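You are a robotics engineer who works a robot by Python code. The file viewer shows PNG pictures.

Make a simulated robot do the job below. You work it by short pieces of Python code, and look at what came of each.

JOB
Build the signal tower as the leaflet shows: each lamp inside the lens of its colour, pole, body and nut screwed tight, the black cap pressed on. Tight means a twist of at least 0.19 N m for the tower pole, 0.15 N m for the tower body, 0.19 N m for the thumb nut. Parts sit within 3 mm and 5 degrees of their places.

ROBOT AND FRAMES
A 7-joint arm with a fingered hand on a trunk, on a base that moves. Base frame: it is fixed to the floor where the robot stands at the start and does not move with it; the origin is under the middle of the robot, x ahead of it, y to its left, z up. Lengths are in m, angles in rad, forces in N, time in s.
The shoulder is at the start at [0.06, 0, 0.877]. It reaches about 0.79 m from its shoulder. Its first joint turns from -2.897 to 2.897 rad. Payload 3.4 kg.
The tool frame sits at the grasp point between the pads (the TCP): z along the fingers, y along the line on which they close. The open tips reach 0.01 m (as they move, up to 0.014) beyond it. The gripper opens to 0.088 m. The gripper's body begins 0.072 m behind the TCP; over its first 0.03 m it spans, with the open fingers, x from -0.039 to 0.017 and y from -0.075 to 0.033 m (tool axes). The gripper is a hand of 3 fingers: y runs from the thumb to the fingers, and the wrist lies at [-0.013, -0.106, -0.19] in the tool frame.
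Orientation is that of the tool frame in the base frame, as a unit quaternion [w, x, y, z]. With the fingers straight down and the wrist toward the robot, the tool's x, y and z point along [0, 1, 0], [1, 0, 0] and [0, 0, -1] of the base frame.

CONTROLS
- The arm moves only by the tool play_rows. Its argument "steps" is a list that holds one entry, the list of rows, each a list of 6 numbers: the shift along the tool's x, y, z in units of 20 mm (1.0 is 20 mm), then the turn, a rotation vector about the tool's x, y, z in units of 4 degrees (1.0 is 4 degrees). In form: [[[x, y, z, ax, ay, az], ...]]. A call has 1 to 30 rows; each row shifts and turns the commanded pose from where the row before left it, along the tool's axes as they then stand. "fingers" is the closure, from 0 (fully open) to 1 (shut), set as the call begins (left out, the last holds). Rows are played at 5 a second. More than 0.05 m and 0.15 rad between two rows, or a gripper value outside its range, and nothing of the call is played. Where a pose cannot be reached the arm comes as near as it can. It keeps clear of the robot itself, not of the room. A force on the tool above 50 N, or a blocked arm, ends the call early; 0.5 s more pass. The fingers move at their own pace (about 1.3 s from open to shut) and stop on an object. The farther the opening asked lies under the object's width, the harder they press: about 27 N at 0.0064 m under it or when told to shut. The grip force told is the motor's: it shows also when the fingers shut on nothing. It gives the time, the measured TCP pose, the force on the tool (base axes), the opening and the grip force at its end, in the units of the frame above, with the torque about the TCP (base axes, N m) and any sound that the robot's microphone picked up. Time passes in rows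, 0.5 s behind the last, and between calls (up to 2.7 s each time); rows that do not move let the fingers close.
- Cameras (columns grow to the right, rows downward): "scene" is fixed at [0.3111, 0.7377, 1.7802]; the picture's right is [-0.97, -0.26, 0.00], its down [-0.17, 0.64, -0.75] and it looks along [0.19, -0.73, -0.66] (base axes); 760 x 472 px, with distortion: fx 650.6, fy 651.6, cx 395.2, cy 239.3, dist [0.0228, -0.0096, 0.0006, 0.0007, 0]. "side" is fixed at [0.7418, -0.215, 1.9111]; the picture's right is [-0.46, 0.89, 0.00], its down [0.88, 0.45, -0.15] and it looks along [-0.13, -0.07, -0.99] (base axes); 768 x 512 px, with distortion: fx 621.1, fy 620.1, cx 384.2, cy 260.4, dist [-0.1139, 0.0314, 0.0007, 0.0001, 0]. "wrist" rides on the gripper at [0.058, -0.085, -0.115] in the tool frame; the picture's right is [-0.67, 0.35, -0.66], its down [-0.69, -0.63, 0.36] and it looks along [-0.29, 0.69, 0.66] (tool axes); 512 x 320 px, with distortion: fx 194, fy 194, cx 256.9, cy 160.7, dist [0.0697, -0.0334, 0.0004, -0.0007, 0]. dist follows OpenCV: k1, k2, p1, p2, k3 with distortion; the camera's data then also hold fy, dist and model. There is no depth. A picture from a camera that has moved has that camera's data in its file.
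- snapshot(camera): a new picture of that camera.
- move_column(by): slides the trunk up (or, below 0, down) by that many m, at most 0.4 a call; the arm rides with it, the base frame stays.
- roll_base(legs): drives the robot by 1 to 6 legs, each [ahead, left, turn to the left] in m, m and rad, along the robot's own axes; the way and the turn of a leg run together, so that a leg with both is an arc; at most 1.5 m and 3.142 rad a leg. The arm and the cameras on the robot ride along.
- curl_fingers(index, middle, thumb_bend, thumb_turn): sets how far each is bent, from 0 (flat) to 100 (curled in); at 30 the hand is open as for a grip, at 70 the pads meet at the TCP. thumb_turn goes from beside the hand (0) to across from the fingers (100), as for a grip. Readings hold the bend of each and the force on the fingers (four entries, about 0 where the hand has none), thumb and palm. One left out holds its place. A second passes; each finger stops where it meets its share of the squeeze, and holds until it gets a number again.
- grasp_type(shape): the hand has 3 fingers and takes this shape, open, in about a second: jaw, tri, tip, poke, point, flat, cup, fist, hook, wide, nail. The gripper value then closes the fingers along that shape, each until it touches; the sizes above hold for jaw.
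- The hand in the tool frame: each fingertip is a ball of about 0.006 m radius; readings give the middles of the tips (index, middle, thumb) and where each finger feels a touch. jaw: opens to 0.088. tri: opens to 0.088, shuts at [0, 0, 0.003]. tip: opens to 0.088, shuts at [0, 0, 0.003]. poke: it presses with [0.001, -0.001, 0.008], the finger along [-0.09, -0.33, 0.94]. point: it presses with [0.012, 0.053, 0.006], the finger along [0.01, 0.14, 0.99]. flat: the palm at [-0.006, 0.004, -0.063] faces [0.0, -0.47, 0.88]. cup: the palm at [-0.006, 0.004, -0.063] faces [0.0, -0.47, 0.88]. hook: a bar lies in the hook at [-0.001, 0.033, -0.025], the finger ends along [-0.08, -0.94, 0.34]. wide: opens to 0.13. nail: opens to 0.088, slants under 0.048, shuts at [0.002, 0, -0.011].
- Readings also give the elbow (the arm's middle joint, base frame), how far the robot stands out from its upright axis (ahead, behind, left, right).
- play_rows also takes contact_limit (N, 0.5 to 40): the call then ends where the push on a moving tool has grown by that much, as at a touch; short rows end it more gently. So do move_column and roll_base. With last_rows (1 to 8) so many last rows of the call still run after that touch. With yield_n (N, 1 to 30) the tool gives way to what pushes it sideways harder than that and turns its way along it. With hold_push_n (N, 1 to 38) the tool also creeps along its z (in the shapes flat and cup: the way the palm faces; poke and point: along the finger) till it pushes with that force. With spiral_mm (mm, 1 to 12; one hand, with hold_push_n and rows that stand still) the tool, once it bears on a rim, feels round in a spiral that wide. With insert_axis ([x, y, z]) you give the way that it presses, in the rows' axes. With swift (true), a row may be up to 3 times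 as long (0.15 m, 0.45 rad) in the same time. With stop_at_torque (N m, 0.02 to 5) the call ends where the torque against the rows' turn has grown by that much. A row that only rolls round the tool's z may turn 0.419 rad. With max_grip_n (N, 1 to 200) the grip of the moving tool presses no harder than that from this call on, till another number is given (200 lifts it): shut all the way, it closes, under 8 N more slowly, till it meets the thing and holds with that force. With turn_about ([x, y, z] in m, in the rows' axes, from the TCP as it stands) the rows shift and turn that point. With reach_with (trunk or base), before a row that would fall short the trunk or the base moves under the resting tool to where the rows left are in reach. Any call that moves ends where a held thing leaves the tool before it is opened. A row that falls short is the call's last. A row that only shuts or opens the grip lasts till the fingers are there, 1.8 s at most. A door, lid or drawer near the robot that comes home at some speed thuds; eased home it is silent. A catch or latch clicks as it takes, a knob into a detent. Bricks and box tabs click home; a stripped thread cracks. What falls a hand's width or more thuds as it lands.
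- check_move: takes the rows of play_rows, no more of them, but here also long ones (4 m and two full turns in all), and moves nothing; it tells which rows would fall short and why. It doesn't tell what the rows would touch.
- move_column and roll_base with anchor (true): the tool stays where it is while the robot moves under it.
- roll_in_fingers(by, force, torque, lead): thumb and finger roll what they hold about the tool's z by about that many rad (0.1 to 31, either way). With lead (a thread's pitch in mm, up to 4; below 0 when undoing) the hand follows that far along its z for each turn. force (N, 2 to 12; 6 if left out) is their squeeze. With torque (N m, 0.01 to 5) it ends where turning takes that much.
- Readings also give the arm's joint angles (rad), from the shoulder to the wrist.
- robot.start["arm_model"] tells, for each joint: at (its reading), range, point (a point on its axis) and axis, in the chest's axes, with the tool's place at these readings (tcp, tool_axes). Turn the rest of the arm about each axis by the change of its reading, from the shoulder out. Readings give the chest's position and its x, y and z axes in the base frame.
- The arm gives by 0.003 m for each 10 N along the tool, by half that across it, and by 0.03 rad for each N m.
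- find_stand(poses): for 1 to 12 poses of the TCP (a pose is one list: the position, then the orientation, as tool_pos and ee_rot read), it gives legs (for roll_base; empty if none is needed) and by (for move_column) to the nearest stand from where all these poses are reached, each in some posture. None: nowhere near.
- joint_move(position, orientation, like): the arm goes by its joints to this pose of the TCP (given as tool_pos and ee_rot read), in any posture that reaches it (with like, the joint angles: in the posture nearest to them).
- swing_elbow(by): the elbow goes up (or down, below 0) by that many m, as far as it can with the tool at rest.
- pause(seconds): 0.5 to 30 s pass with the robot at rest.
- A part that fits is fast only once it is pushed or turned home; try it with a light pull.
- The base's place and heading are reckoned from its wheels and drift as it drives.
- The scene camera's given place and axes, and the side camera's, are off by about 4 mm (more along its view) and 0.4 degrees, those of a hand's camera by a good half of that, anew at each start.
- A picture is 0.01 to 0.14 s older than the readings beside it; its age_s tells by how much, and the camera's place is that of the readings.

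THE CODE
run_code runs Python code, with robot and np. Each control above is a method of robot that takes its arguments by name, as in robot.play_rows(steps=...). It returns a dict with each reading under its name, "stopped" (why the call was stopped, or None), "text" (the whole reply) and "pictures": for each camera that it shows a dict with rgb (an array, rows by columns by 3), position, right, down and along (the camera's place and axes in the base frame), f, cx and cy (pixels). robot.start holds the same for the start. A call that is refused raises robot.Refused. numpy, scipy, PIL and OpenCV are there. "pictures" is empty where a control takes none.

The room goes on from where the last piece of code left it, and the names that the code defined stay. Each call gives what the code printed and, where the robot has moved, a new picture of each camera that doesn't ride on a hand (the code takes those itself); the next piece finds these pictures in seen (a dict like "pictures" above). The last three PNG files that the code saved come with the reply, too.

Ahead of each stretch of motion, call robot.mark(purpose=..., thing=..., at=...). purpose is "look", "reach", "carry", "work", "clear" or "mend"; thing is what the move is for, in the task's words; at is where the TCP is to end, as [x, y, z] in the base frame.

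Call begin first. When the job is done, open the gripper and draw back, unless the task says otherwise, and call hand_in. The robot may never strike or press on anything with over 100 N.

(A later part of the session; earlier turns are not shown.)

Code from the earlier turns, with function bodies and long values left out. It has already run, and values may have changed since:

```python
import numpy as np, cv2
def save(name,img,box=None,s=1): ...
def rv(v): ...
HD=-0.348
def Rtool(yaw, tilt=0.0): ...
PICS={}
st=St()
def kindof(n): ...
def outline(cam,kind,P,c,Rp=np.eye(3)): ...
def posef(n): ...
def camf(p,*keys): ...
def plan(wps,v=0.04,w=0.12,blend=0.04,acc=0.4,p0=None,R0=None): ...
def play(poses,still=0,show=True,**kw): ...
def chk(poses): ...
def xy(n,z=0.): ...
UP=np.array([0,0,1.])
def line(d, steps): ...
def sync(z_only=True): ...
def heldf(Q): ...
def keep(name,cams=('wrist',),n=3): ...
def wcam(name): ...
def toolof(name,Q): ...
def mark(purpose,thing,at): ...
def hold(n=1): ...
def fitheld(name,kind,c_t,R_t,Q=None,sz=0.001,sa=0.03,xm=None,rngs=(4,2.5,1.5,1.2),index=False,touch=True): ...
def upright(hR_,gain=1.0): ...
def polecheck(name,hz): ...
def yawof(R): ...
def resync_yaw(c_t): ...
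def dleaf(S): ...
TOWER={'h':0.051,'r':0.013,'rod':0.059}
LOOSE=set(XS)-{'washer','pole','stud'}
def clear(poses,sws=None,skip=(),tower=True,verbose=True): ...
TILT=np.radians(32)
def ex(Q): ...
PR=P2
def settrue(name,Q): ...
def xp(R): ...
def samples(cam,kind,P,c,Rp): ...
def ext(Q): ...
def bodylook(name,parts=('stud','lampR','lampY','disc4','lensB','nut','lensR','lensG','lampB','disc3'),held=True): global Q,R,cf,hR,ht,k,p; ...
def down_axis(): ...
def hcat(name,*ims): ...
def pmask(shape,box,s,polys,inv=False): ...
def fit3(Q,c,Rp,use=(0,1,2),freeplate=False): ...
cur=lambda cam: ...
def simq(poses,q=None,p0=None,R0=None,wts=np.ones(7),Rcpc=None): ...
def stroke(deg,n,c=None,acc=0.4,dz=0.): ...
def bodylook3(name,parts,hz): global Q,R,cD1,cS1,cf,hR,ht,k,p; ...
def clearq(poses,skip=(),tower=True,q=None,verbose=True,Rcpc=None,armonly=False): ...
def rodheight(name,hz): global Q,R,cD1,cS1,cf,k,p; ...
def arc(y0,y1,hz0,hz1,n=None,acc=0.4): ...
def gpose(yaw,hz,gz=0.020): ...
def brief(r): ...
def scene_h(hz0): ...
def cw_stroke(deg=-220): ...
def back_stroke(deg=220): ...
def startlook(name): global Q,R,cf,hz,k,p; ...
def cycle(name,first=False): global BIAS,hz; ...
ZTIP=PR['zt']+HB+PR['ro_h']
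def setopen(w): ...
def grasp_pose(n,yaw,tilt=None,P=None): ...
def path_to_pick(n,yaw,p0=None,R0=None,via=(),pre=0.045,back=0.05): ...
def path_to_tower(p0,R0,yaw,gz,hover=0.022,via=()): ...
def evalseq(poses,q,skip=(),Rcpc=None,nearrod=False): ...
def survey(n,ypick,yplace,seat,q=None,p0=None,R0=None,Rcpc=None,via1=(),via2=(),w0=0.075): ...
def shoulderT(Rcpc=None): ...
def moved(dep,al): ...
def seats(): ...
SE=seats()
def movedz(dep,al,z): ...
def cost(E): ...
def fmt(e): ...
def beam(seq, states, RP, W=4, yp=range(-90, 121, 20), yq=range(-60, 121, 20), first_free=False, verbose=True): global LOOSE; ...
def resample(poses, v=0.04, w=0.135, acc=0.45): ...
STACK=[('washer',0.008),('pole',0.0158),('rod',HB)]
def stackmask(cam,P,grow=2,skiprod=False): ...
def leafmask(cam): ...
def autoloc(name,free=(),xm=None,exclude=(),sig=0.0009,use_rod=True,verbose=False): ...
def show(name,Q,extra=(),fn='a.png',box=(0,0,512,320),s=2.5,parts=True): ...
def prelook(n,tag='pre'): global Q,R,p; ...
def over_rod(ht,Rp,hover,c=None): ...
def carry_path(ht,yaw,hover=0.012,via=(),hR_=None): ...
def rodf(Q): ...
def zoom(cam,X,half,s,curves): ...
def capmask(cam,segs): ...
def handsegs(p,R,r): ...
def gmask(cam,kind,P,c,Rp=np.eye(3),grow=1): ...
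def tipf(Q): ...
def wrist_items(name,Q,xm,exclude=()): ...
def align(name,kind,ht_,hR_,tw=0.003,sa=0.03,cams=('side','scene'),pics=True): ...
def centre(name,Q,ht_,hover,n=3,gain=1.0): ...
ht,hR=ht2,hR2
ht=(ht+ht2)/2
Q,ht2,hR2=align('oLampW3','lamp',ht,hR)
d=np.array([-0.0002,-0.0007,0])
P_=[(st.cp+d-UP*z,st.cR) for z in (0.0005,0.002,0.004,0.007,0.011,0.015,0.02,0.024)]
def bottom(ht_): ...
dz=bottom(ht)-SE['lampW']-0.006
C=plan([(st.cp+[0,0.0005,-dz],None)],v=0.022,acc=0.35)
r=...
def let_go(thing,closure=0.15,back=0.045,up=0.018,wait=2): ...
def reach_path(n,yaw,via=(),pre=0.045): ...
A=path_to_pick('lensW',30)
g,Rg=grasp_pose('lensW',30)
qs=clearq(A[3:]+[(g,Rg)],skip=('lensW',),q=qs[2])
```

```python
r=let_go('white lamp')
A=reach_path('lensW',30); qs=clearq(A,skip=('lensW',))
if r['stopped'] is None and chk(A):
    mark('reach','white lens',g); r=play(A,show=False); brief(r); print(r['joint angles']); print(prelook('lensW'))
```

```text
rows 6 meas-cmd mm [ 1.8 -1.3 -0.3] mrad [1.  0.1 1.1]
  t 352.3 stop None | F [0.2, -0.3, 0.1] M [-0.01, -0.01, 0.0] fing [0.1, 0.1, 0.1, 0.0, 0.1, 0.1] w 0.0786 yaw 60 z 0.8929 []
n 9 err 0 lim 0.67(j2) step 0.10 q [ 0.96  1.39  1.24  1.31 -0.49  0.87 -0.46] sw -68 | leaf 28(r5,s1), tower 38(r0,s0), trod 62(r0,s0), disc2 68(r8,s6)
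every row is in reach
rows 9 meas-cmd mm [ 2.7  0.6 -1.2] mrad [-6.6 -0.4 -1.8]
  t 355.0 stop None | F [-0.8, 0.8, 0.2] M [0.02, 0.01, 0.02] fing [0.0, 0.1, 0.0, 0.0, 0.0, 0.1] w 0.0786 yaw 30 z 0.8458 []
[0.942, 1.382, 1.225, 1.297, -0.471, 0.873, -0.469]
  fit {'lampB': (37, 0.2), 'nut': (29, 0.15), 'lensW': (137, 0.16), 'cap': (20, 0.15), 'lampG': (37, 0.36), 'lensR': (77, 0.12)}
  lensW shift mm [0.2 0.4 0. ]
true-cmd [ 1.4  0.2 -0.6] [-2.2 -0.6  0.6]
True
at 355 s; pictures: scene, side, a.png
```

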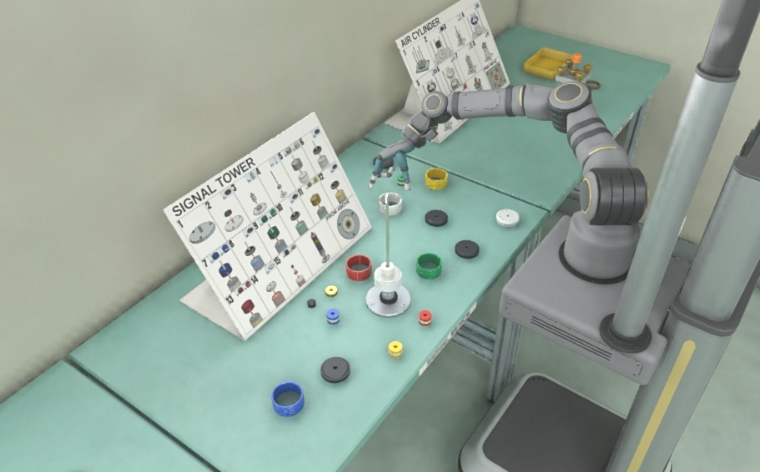

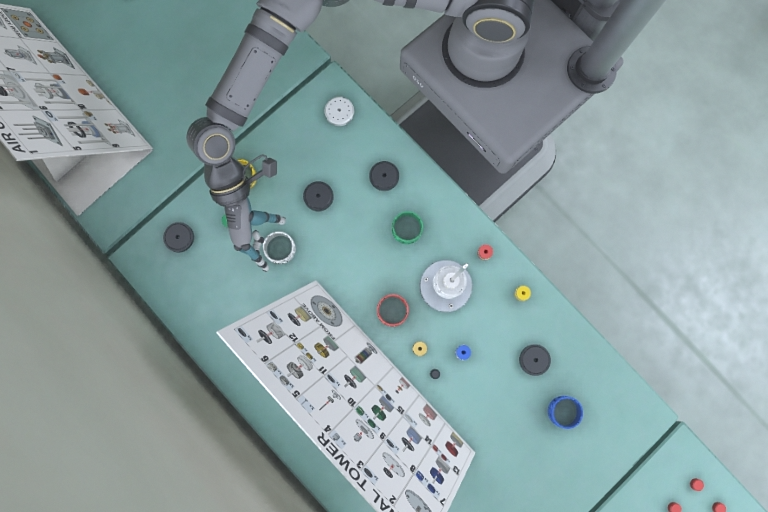

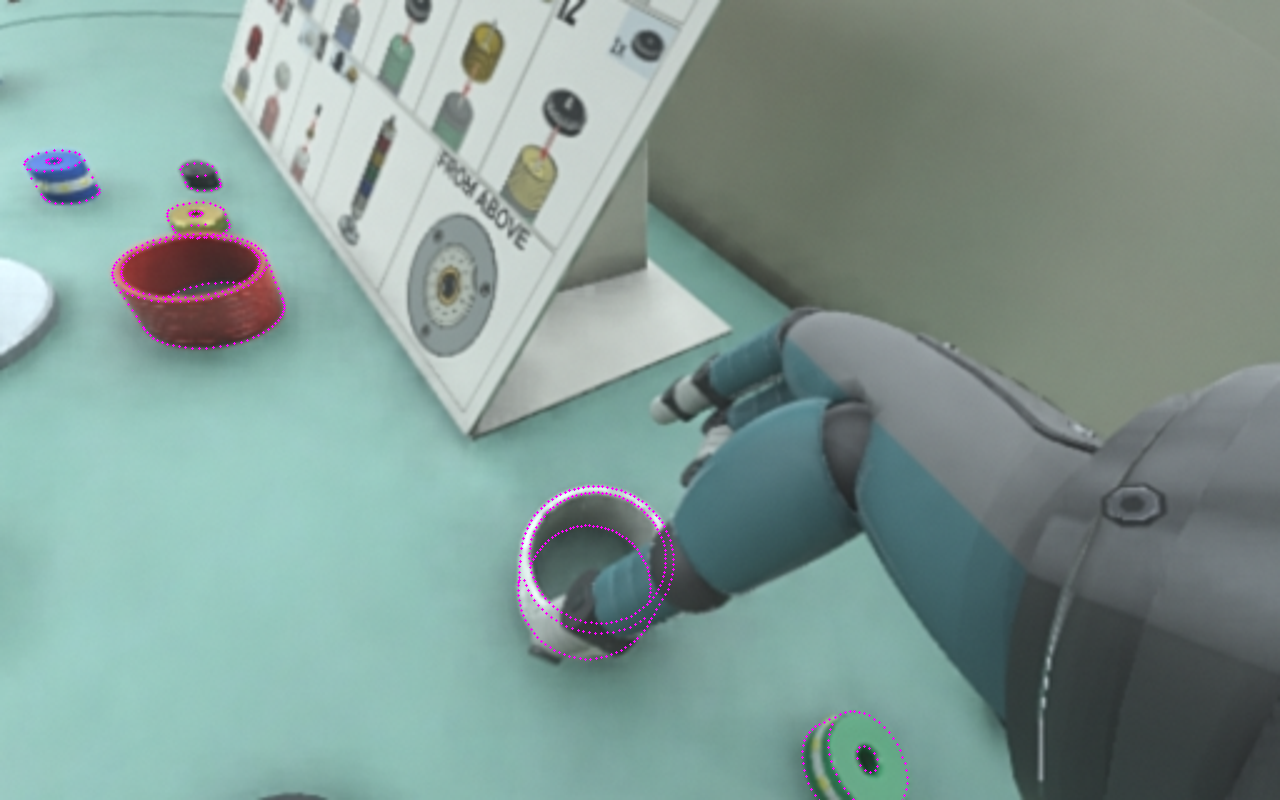

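```python
keep('rodFree',cams=('side','scene'),n=6)
def grab(n,yaw,thing,narrow=None,grip=15,kind=None):
    global Q,ht,hR
    kind=kind or kindof(n); g,Rg=grasp_pose(n,yaw); mark('reach',thing,g)
    kw={} if narrow is None else dict(fingers=narrow)
    r=play(plan([(g+UP*0.02,Rg),(g,Rg)],v=0.012,acc=0.4),show=False,**kw); brief(r)
    if r['stopped'] or max(r['finger forces'])>1.5: print('CHECK'); return False
    keep('l'+n,n=2); Q=autoloc('l'+n,free=[n]); p,R=toolof('l'+n,Q); c=posef(n)(Q)[0]; mv=c-xy(n)
    e=grasp_pose(n,yaw,P=Q)[0]-p; print('  grasp err mm',np.round(e*1e3,1),'part moved',np.round(mv*1e3,1),autoloc.q.get(n))
    if np.linalg.norm(mv)>0.002 or np.linalg.norm(e)>0.004: show('l'+n,Q); print('CHECK'); return False
    settrue('l'+n,Q); ex=xp(st.cR)*(e@xp(st.cR))*0.7+UP*e[2]*0.7
    r=play([(st.cp+ex,st.cR)],still=4,fingers=1.0,max_grip_n=grip,show=False); brief(r); print('  touch',r.get('touch'))
    keep('g'+n,n=2); Q=autoloc('g'+n,exclude=[n]); p,R=toolof('g'+n,Q)
    ht,hR=fitheld('g'+n,kind,R.T@(xy(n)-p),R.T,Q=Q,sz=0.0005,index=True); settrue('g'+n,Q)
    show('g'+n,Q,extra=[outline(wcam('g'+n)(Q),kind,Q,p+R@ht,R@hR)],box=(160,110,330,270),s=5)
    return True
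print(grab('lensW',30,'white lens'))
```

```text
rows 6 meas-cmd mm [-0.6 -0.3  0.7] mrad [-6.1 -0.7 -0.3]
  t 356.6 stop None | F [0.3, 0.6, -0.5] M [0.0, -0.04, -0.01] fing [0.1, 0.0, 0.0, 0.0, 0.0, 0.0] w 0.0786 yaw 30 z 0.8027 []
  grasp err mm [ 1.8  0.3 -1.6] part moved [-0.1  0.4  0. ] (122, 0.2)
true-cmd [-1.9  0.1  1.6] [-2.8 -1.4  1. ]
rows 5 meas-cmd mm [ 1.8 -0.2  0.9] mrad [-3.8  1.1 -2.8]
  t 358.2 stop None | F [-0.6, -0.4, 0.2] M [-0.03, 0.04, -0.01] fing [2.1, 0.0, 0.1, 0.1, 1.9, 0.1] w 0.0551 yaw 30 z 0.8034 []
  touch [[-0.0004, 0.0275, 0.0042], None, [-0.0009, -0.0284, 0.0031]]
n [137] med px [0.25]
held in tool mm [-10.3   0.4  19. ] tilt mrad 1 3 {'h_x': 0.31, 'h_y': 0.26, 'h_z': 0.39, 'h_a': 9.63, 'h_b': 5.49}
true-cmd [0.9 0.2 0.7] [-0.3  0.7 -0.6]
True
at 358 s; pictures: scene, side, a.png
```

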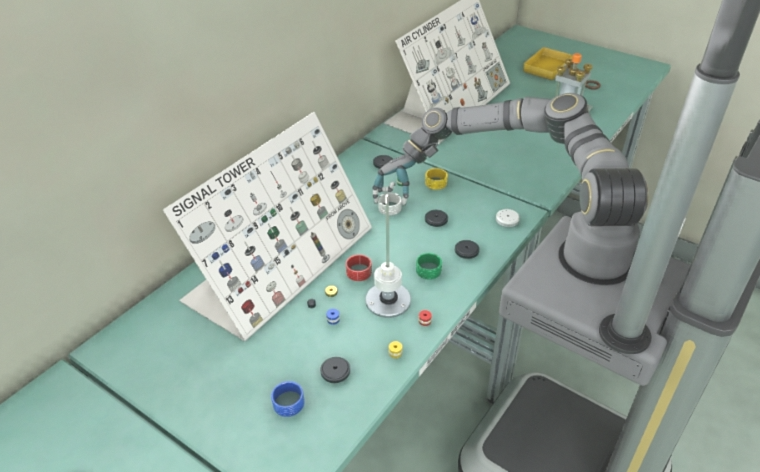

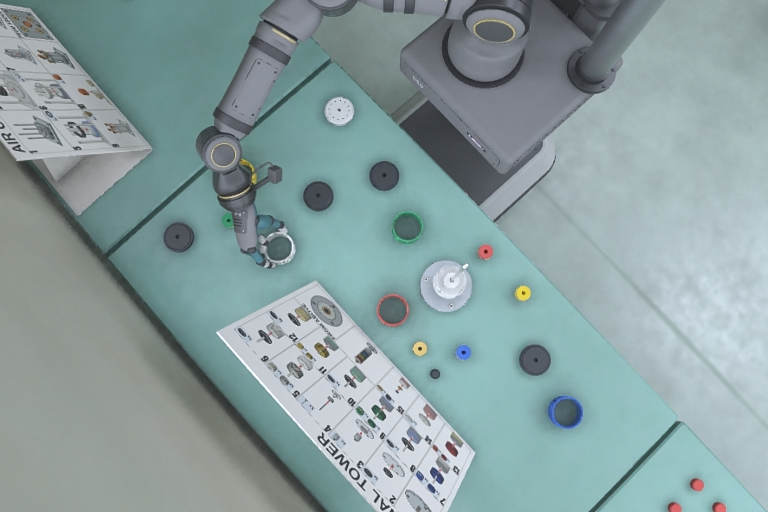

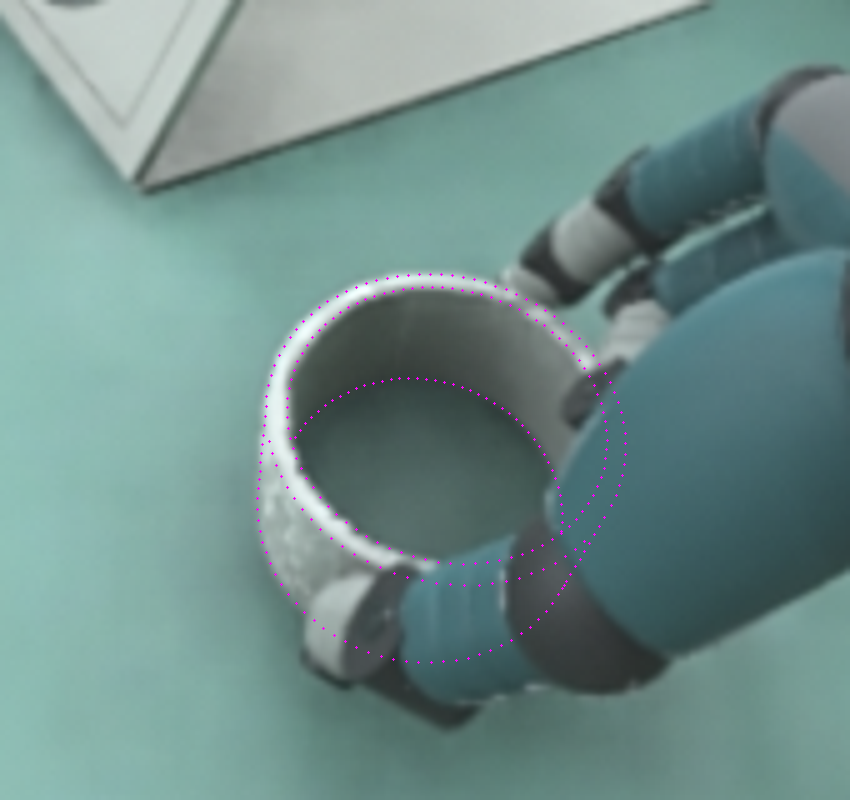

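```python
kk=PICS['rodFree']; cs=camf(kk['side'],'side')(PR); cc=camf(kk['scene'],'scene')(PR); t=tipf(PR)
ph=np.linspace(0,2*np.pi,16)[:-1]; ring=lambda z,r_:np.c_[r_*np.cos(ph),r_*np.sin(ph),np.full(15,z)]+t
hcat('a.png',zoom(cs,t-UP*0.03,16,25,[ring(0,0.002),ring(-0.022,0.0029),ring(-0.1,0.0029)]),zoom(cc,t-UP*0.015,16,25,[ring(0,0.002),ring(-0.022,0.0029),ring(-0.04,0.0029)]))
w=PICS['oLampW4']; Q4=autoloc('oLampW4'); cw=wcam('oLampW4')(Q4)
hcat('b.png',zoom(cw,t,25,16,[ring(0,0.002),ring(-0.006,0.0029)]),zoom(cw,t,25,16,[]))
```

```text
at 358 s; pictures: a.png, b.png
```

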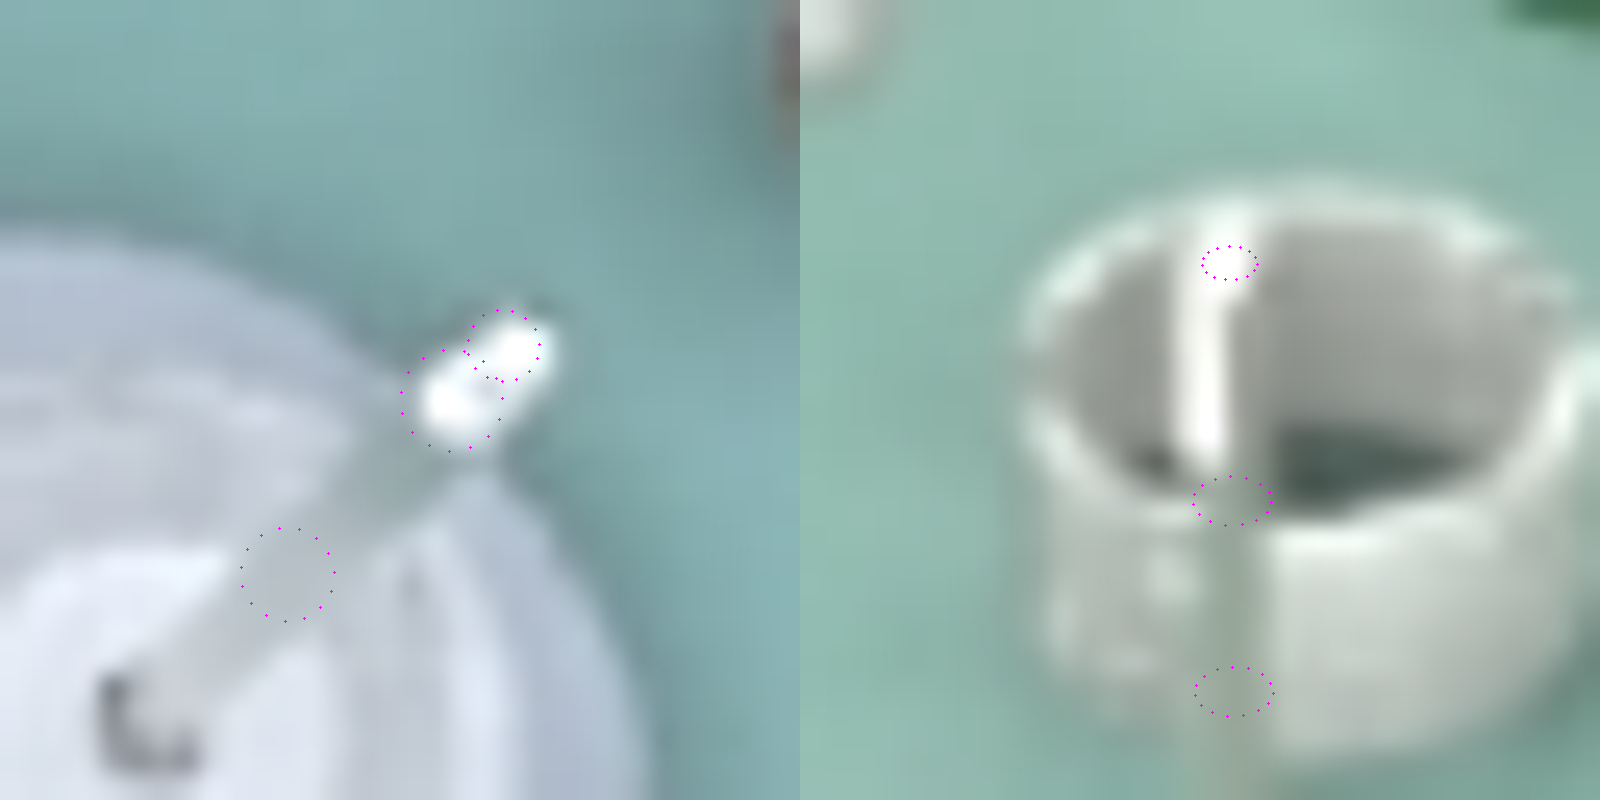

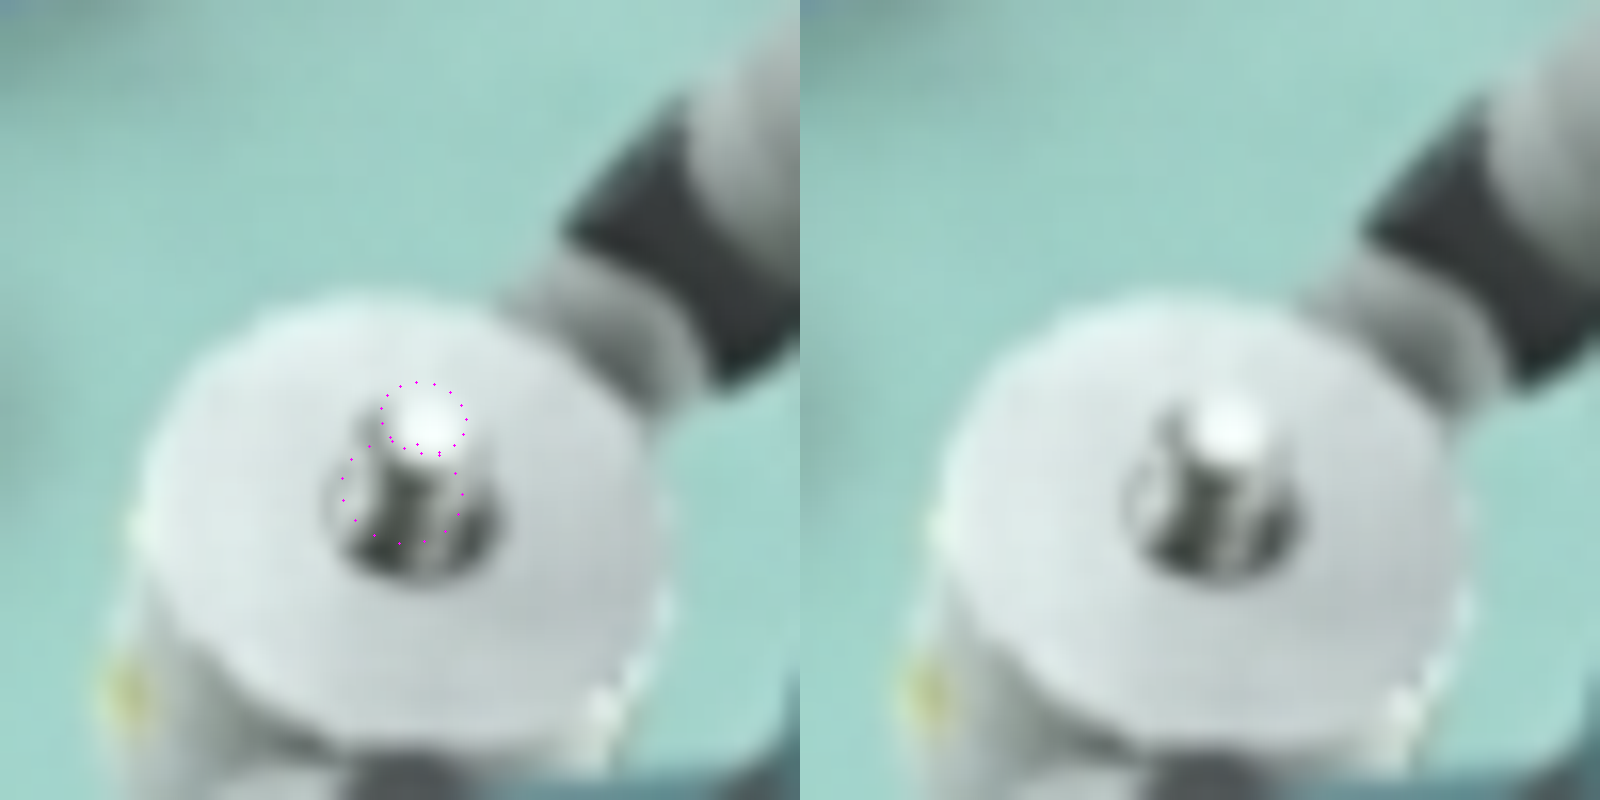

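```python
PR['tw_a']=-0.002; PR['tw_b']=0.0
HB=0.0542
for k_ in SE: SE[k_]+=0.0007
PR['ro_h']=ZTIP-PR['zt']-HB; STACK[2]=('rod',HB)
def lens_path(ht_,hR_,yaw,seat,via=(),hover=0.007,up=0.05):
    Rp=Rtool(HD+np.radians(yaw),TILT); Rp=rv(np.cross(Rp@hR_[:,2],UP))@Rp
    h=over_rod(ht_,Rp,0.0); d=st.cp-h; d[2]=0; d/=np.linalg.norm(d)
    e=np.r_[h[:2],PR['zt']+seat+hover-(Rp@ht_)[2]]
    return plan([(st.cp+UP*up,st.cR)]+list(via)+[(h+UP*0.035+d*0.085,Rp),(h+UP*0.035,Rp),(h,Rp),(e,Rp)],v=0.036,w=0.125,blend=0.035)
def part_clear(poses,ht_,r_,h_):
    # clearance of the held part against the rod while it is not round it, and against the leaflet
    out=9; 
    for p_,R_ in resample(poses,v=0.004,w=0.02,acc=1):
        c=p_+R_@ht_; dr=np.linalg.norm((c-xy('stud'))[:2])
        if dr>0.006: out=min(out,max(dr-r_-0.003,c[2]-ZTIP))
    return round(out*1e3,1)
B=lens_path(ht,hR,60,SE['lensW']); setopen(0.056); print(len(B),part_clear(B,ht,0.028,0.027)); qs=clearq(B,skip=('lensW',))
if chk(B):
    mark('carry','white lens',B[-1][0]-UP*0.007)
    r=play(hold(2)+B); LOOSE.discard('lensW'); print(r.get('touch'))
    keep('oLensW',cams=('wrist','side','scene'),n=3); save('a.png',PICS['oLensW']['wrist']['rgb'],s=2.5)
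```

```text
21 28.1
n 21 err 0 lim 0.61(j2) step 0.10 q [ 0.69  1.14  1.32  1.9  -0.47  0.63 -0.27] sw -62 | tower 0(r20,s0), trod 10(r19,s12), leaf 48(r3,s1), disc2 58(r0,s6)
every row is in reach
stopped: None
time_s 363.3; tool_pos [0.5823, -0.1674, 0.8878]; ee_rot [-0.25, 0.405, 0.872, 0.119]; contact_force [0.5, 0.8, -0.2]; moment [0.01, 0.01, 0.0]; grip_width 0.051; grip_force 14.7; finger forces [13.5, 0.0, 0.0, 0.1, 13.5, 0.1]; fingertips [[0.0002, 0.0307, 0.0038], [-0.0065, -0.0018, -0.0485], [-0.0006, -0.0314, 0.0032]]; joint angles [0.688, 1.133, 1.314, 1.888, -0.428, 0.627, -0.3]; elbow [0.3315, -0.4892, 1.1419]
  * touch : [[-0.0001, 0.0286, 0.0037], None, [0.0001, -0.0268, 0.0033]]
  * joints allow a turn about the tool's z of : [2.967, -1.92]
rows 23 meas-cmd mm [-0.2  1.9  0.8] mrad [6.9 2.5 0.6]
[[-0.0001, 0.0286, 0.0037], None, [0.0001, -0.0268, 0.0033]]
at 363 s; pictures: scene, side, a.png
```

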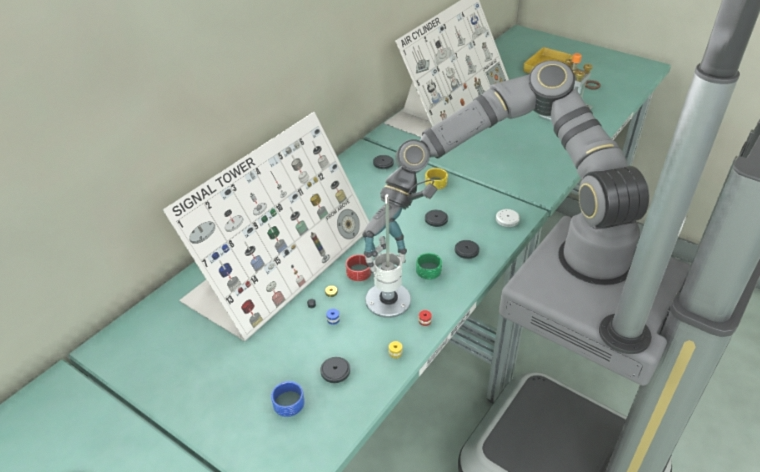

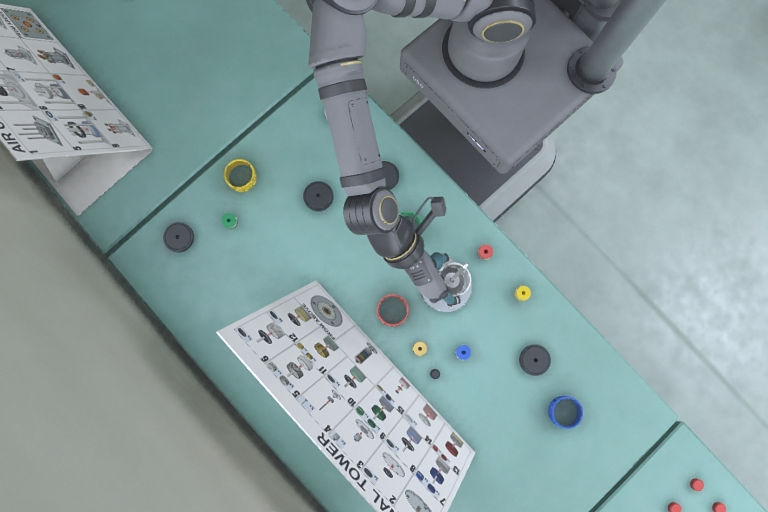

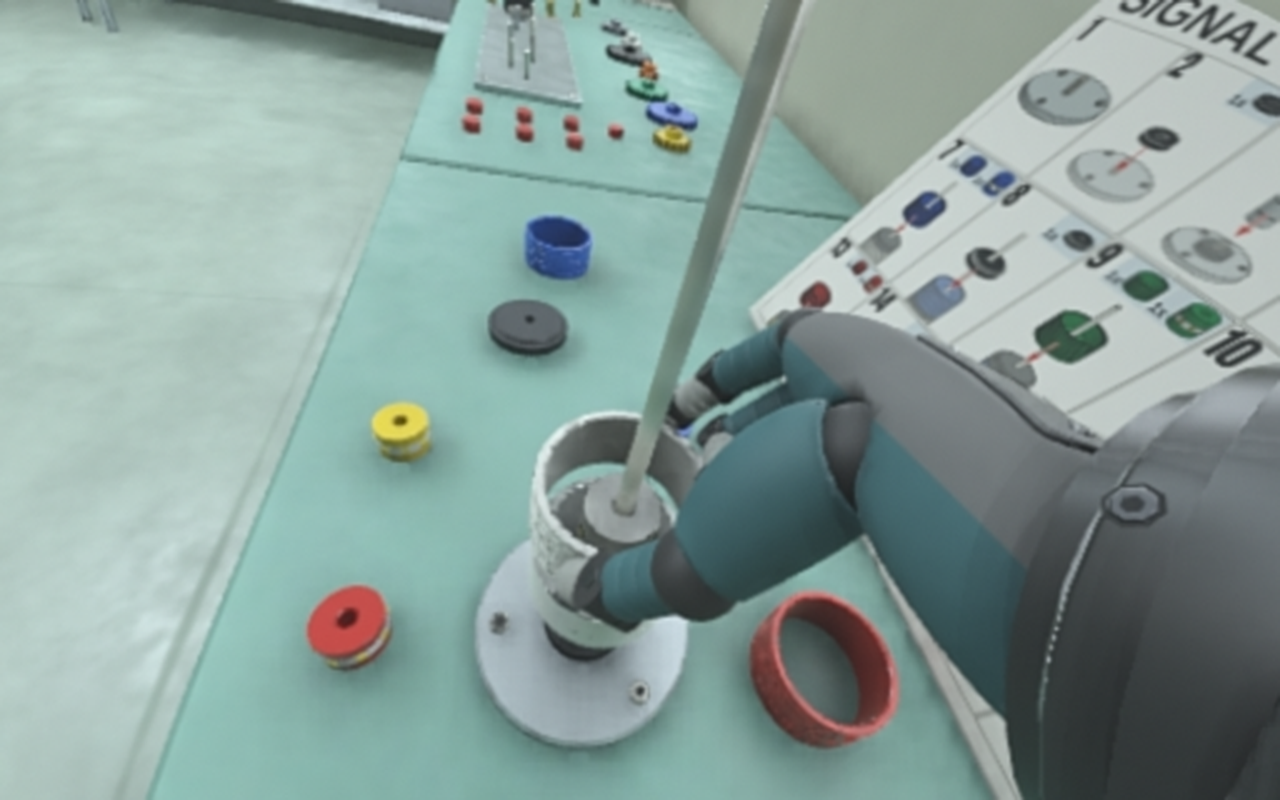

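```python
Q,ht2,hR2=align('oLensW','lens',ht,hR,tw=0.001)
def axis_at(Q,z): c,Rr=rodf(Q); return c+Rr[:,2]*(Q['zt']+z-c[2])
print('off seat',np.round((heldf(Q)[0]-axis_at(Q,SE['lensW']))*1e3,1))
```

```text
n [142] med px [0.18]
held in tool mm [-10.2   0.9  18.8] tilt mrad 6 -2 {'h_x': 0.24, 'h_y': 0.35, 'h_z': 0.5, 'h_a': 6.32, 'h_b': 5.46}
n [122, 0, 0, 0, 65, 66, 72, 209, 0, 46, 55, 142, 102, 114, 16] med px [0.35, None, None, None, 0.23, 0.13, 0.14, 0.19, None, 0.19, 0.17, 0.17, 0.24, 0.33, 0.12]
held-tip mm [  -0.4    2.1 -190.8] tilt 4 0 tower -2.0 0.1 in tool [-10.1   0.6  18.4] sd {'h_x': 0.17, 'h_y': 0.21, 'h_a': 5.49, 'h_b': 4.7, 'tw_a': 0.94, 'tw_b': 0.93}
off seat [-0.4  2.5  9.2]
at 363 s; pictures: a.png
```

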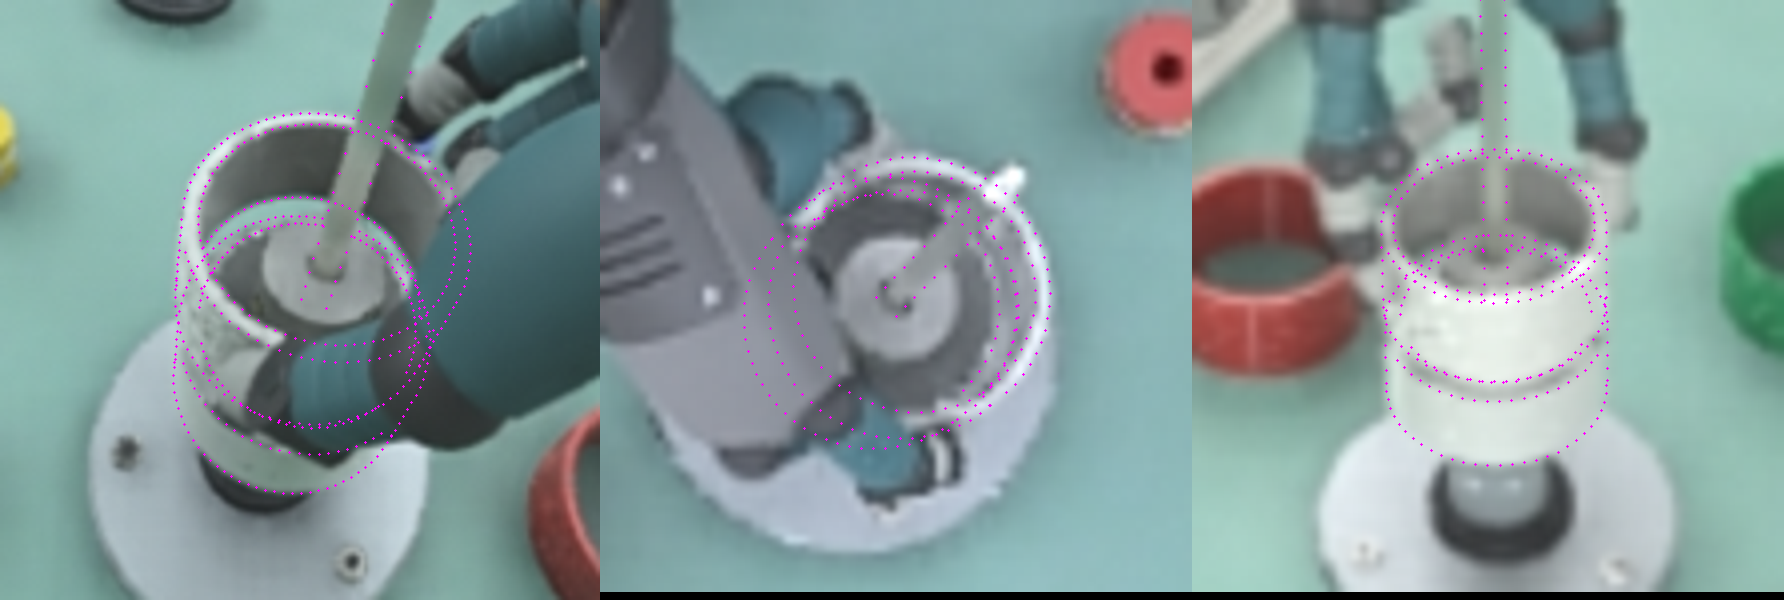

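```python
ht,hR=ht2,hR2
def seat_down(name,Q,seat,gain=0.8,lim=4,over=0.005,level=True):
    settrue(name,Q); c=st.cp+st.cR@ht; d=axis_at(Q,seat)-c; H=-d[2]; d[2]=0; d*=gain
    R1=upright(hR,0.7) if level else st.cR; dl=(st.cR-R1)@ht
    zs=[0.001,0.0025]; 
    while zs[-1]<H+over: zs.append(zs[-1]+0.0015)
    P_=[(st.cp+(d+dl)*(0.6 if i==0 else 1)-UP*z,R1) for i,z in enumerate(zs)]
    r=play(P_,contact_limit=lim,show=False); brief(r)
    if r['stopped']: sync()
    print('  bottom %.1f seat %.1f'%(bottom(ht)*1e3,seat*1e3),r.get('touch')); return r
r=seat_down('oLensW',Q,SE['lensW'])
keep('dLensW',cams=('wrist','side','scene'),n=3); Q,ht2,hR2=align('dLensW','lens',ht,hR,tw=0.001); print('off seat',np.round((heldf(Q)[0]-axis_at(Q,SE['lensW']))*1e3,1))
```

```text
true-cmd [-0.5  2.4  1.6] [5.4 2.6 0.9]
rows 10 meas-cmd mm [ 2.1 -3.2  7.5] mrad [ 2.6 -1.3  1.7]
  t 365.3 stop stopped in row 8: the force on the tool changed by as much as was asked; the commanded pose now lies on the row's line, as far along as the tool got | F [-0.2, 0.9, 1.4] M [0.04, -0.03, 0.01] fing [14.2, 0.0, 0.0, 0.1, 13.9, 0.0] w 0.0504 yaw 60 z 0.8816 []
  bottom 79.2 seat 77.0 [[-0.0006, 0.0284, 0.0028], None, [0.0008, -0.0267, 0.0035]]
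n [122] med px [0.24]
held in tool mm [-9.   1.  19.2] tilt mrad 40 24 {'h_x': 0.31, 'h_y': 0.47, 'h_z': 0.55, 'h_a': 9.87, 'h_b': 7.54}
n [111, 0, 0, 0, 69, 66, 73, 210, 0, 41, 40, 125, 94, 113, 16] med px [0.32, None, None, None, 0.21, 0.15, 0.12, 0.2, None, 0.36, 0.16, 0.22, 0.19, 0.2, 0.15]
held-tip mm [  -0.    -1.8 -197.6] tilt 46 29 tower -1.9 0.1 in tool [-8.7  0.6 18.8] sd {'h_x': 0.2, 'h_y': 0.25, 'h_a': 7.38, 'h_b': 6.1, 'tw_a': 0.95, 'tw_b': 0.93}
off seat [ 0.  -1.5  2.3]
at 365 s; pictures: scene, side, a.png
```

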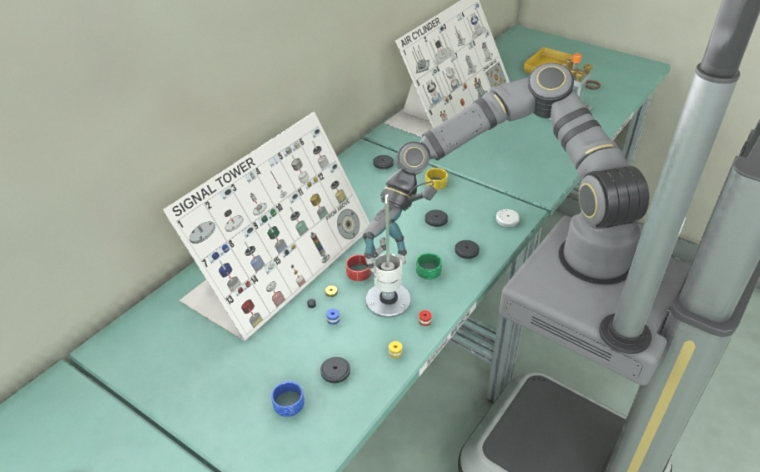

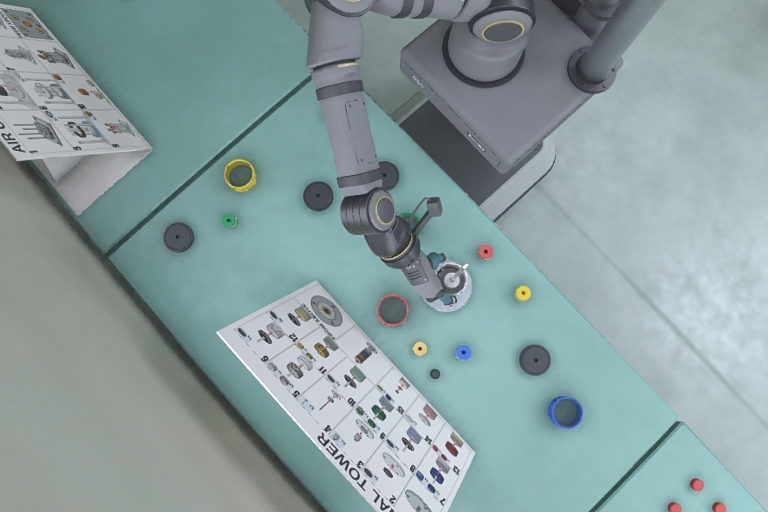

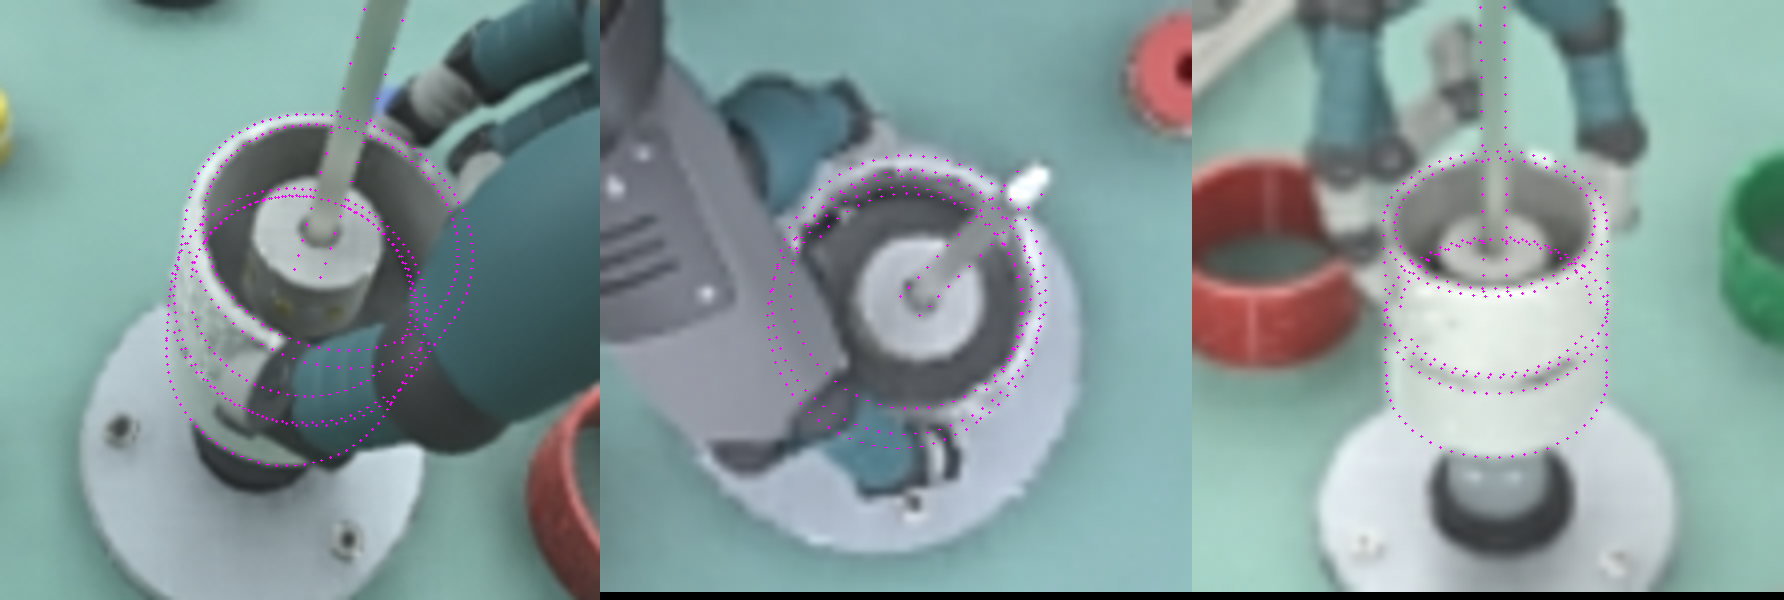

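```python
p,R=toolof('dLensW',Q); st.cp=p.copy()
d=np.array([-0.0002,0.0012,0])
P_=[(st.cp+d*0.6,st.cR),(st.cp+d,st.cR)]+[(st.cp+d-UP*z,st.cR) for z in (0.0008,0.0016,0.0024,0.0032,0.004,0.005,0.006)]
r=play(P_,contact_limit=5,show=False); brief(r)
if r['stopped']: sync()
keep('dLensW2',cams=('wrist','side','scene'),n=3); Q,ht2,hR2=align('dLensW2','lens',ht,hR,tw=0.001); print('off seat',np.round((heldf(Q)[0]-axis_at(Q,SE['lensW']))*1e3,1))
```

```text
rows 9 meas-cmd mm [ 0.4 -1.6  6.2] mrad [ 3.9 -1.9 -0.6]
  t 367.2 stop stopped in row 7: the force on the tool changed by as much as was asked; the commanded pose now lies on the row's line, as far along as the tool got | F [0.1, -0.7, 2.9] M [0.02, -0.01, -0.02] fing [13.9, 0.0, 0.0, 0.1, 13.9, 0.1] w 0.0504 yaw 60 z 0.8815 []
n [127] med px [0.26]
held in tool mm [-9.2  0.7 19.1] tilt mrad 36 19 {'h_x': 0.32, 'h_y': 0.47, 'h_z': 0.56, 'h_a': 10.04, 'h_b': 8.01}
n [114, 0, 0, 0, 68, 66, 73, 207, 0, 41, 44, 124, 96, 115, 14] med px [0.28, None, None, None, 0.21, 0.12, 0.1, 0.2, None, 0.38, 0.17, 0.29, 0.2, 0.24, 0.09]
held-tip mm [  -0.3   -1.4 -197.9] tilt 42 25 tower -2.0 -0.0 in tool [-8.9  0.3 18.5] sd {'h_x': 0.2, 'h_y': 0.26, 'h_a': 7.48, 'h_b': 6.22, 'tw_a': 0.95, 'tw_b': 0.93}
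off seat [-0.3 -1.   2. ]
at 367 s; pictures: scene, side, a.png
```

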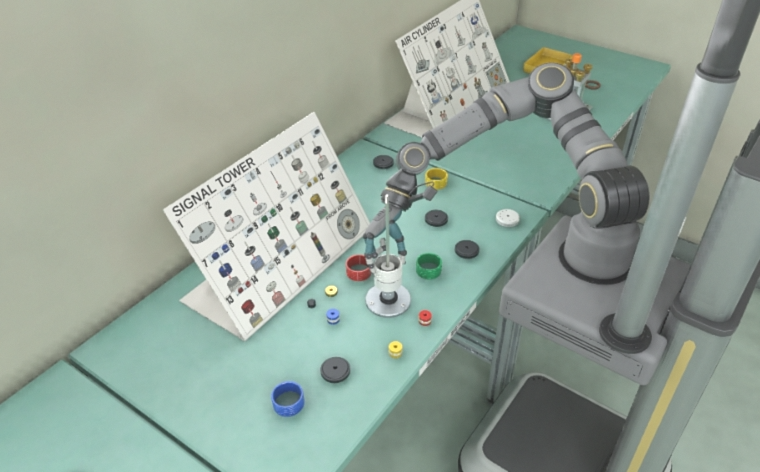

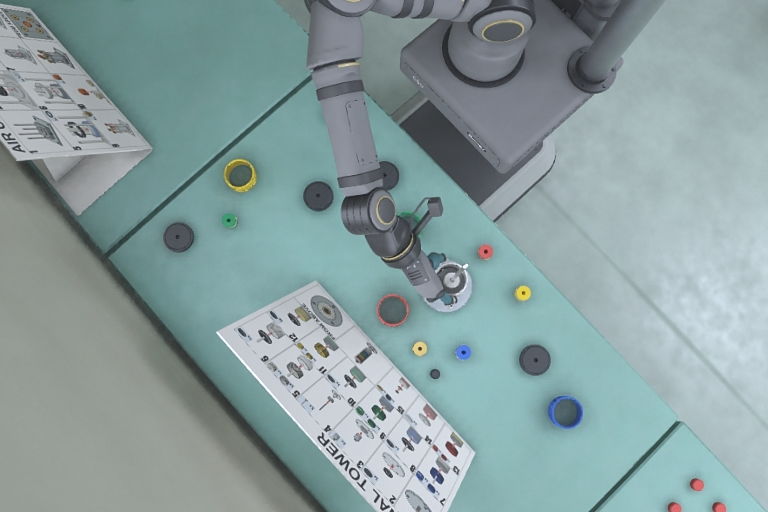

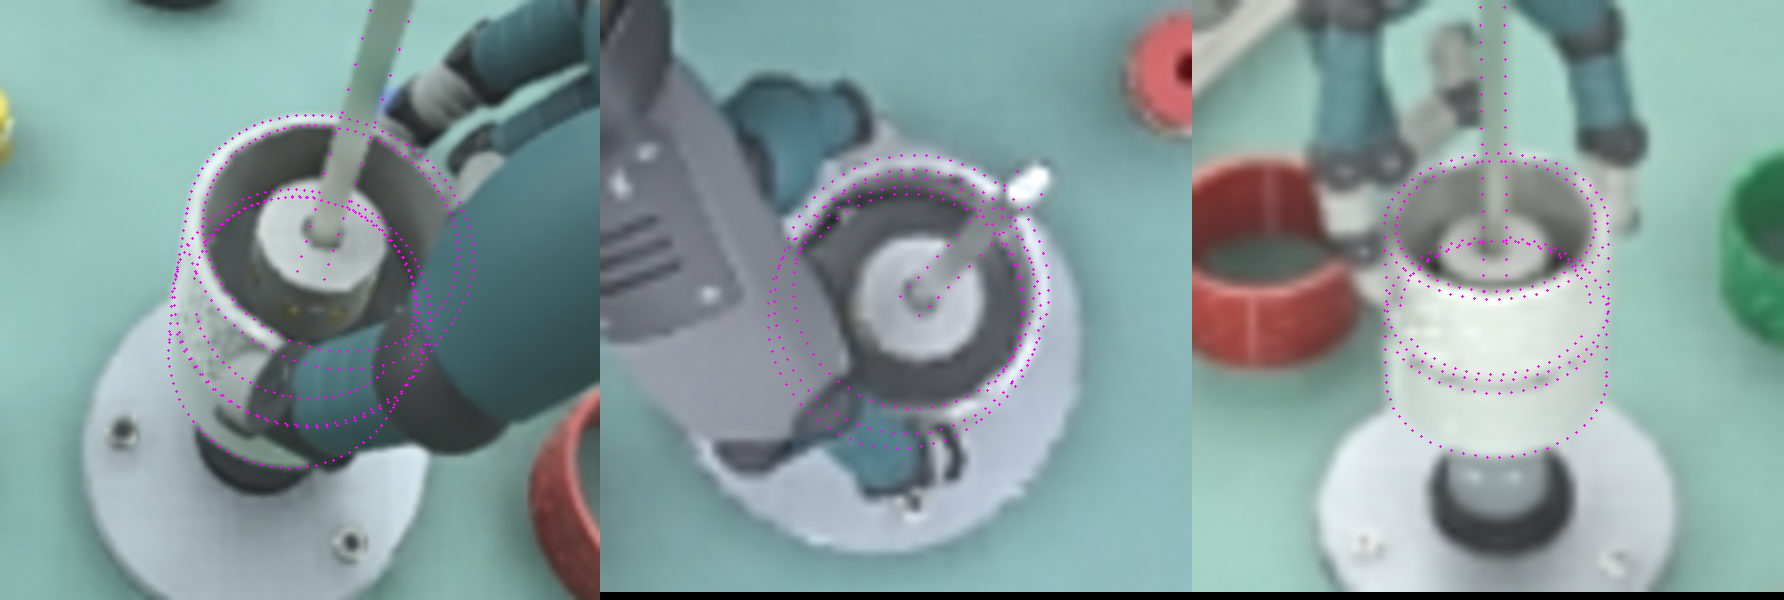

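```python
p,R=toolof('dLensW2',Q); st.cp=p.copy()
d=np.array([-0.0005,0.0019,0])
P_=[(st.cp+d*0.5+UP*0.0004,st.cR),(st.cp+d+UP*0.0004,st.cR),(st.cp+d,st.cR)]+[(st.cp+d-UP*z,st.cR) for z in (0.0008,0.0016,0.0024,0.0032,0.004,0.005,0.006)]
r=play(P_,contact_limit=5,show=False); brief(r)
if r['stopped']: sync()
keep('dLensW3',cams=('wrist','side','scene'),n=3); Q,ht2,hR2=align('dLensW3','lens',ht,hR,tw=0.001); print('off seat',np.round((heldf(Q)[0]-axis_at(Q,SE['lensW']))*1e3,1))
```

```text
rows 10 meas-cmd mm [1.3 0.  4.7] mrad [ 0.9 -0.5  2.2]
  t 369.3 stop stopped in row 8: the force on the tool changed by as much as was asked; the commanded pose now lies on the row's line, as far along as the tool got | F [0.6, -0.6, 2.2] M [-0.02, 0.02, -0.01] fing [13.9, 0.0, 0.0, 0.1, 14.0, 0.0] w 0.0503 yaw 60 z 0.8796 []
n [132] med px [0.26]
held in tool mm [-9.9  0.7 18.7] tilt mrad 5 1 {'h_x': 0.3, 'h_y': 0.42, 'h_z': 0.53, 'h_a': 8.26, 'h_b': 7.54}
n [123, 0, 0, 0, 70, 68, 73, 213, 0, 41, 40, 133, 93, 111, 17] med px [0.34, None, None, None, 0.17, 0.18, 0.15, 0.21, None, 0.43, 0.18, 0.26, 0.16, 0.33, 0.08]
held-tip mm [  -0.7    0.3 -198.8] tilt 6 4 tower -1.8 0.1 in tool [-9.7  0.3 18.2] sd {'h_x': 0.2, 'h_y': 0.24, 'h_a': 6.9, 'h_b': 6.03, 'tw_a': 0.95, 'tw_b': 0.94}
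off seat [-0.7  0.6  1.2]
at 369 s; pictures: scene, side, a.png
```

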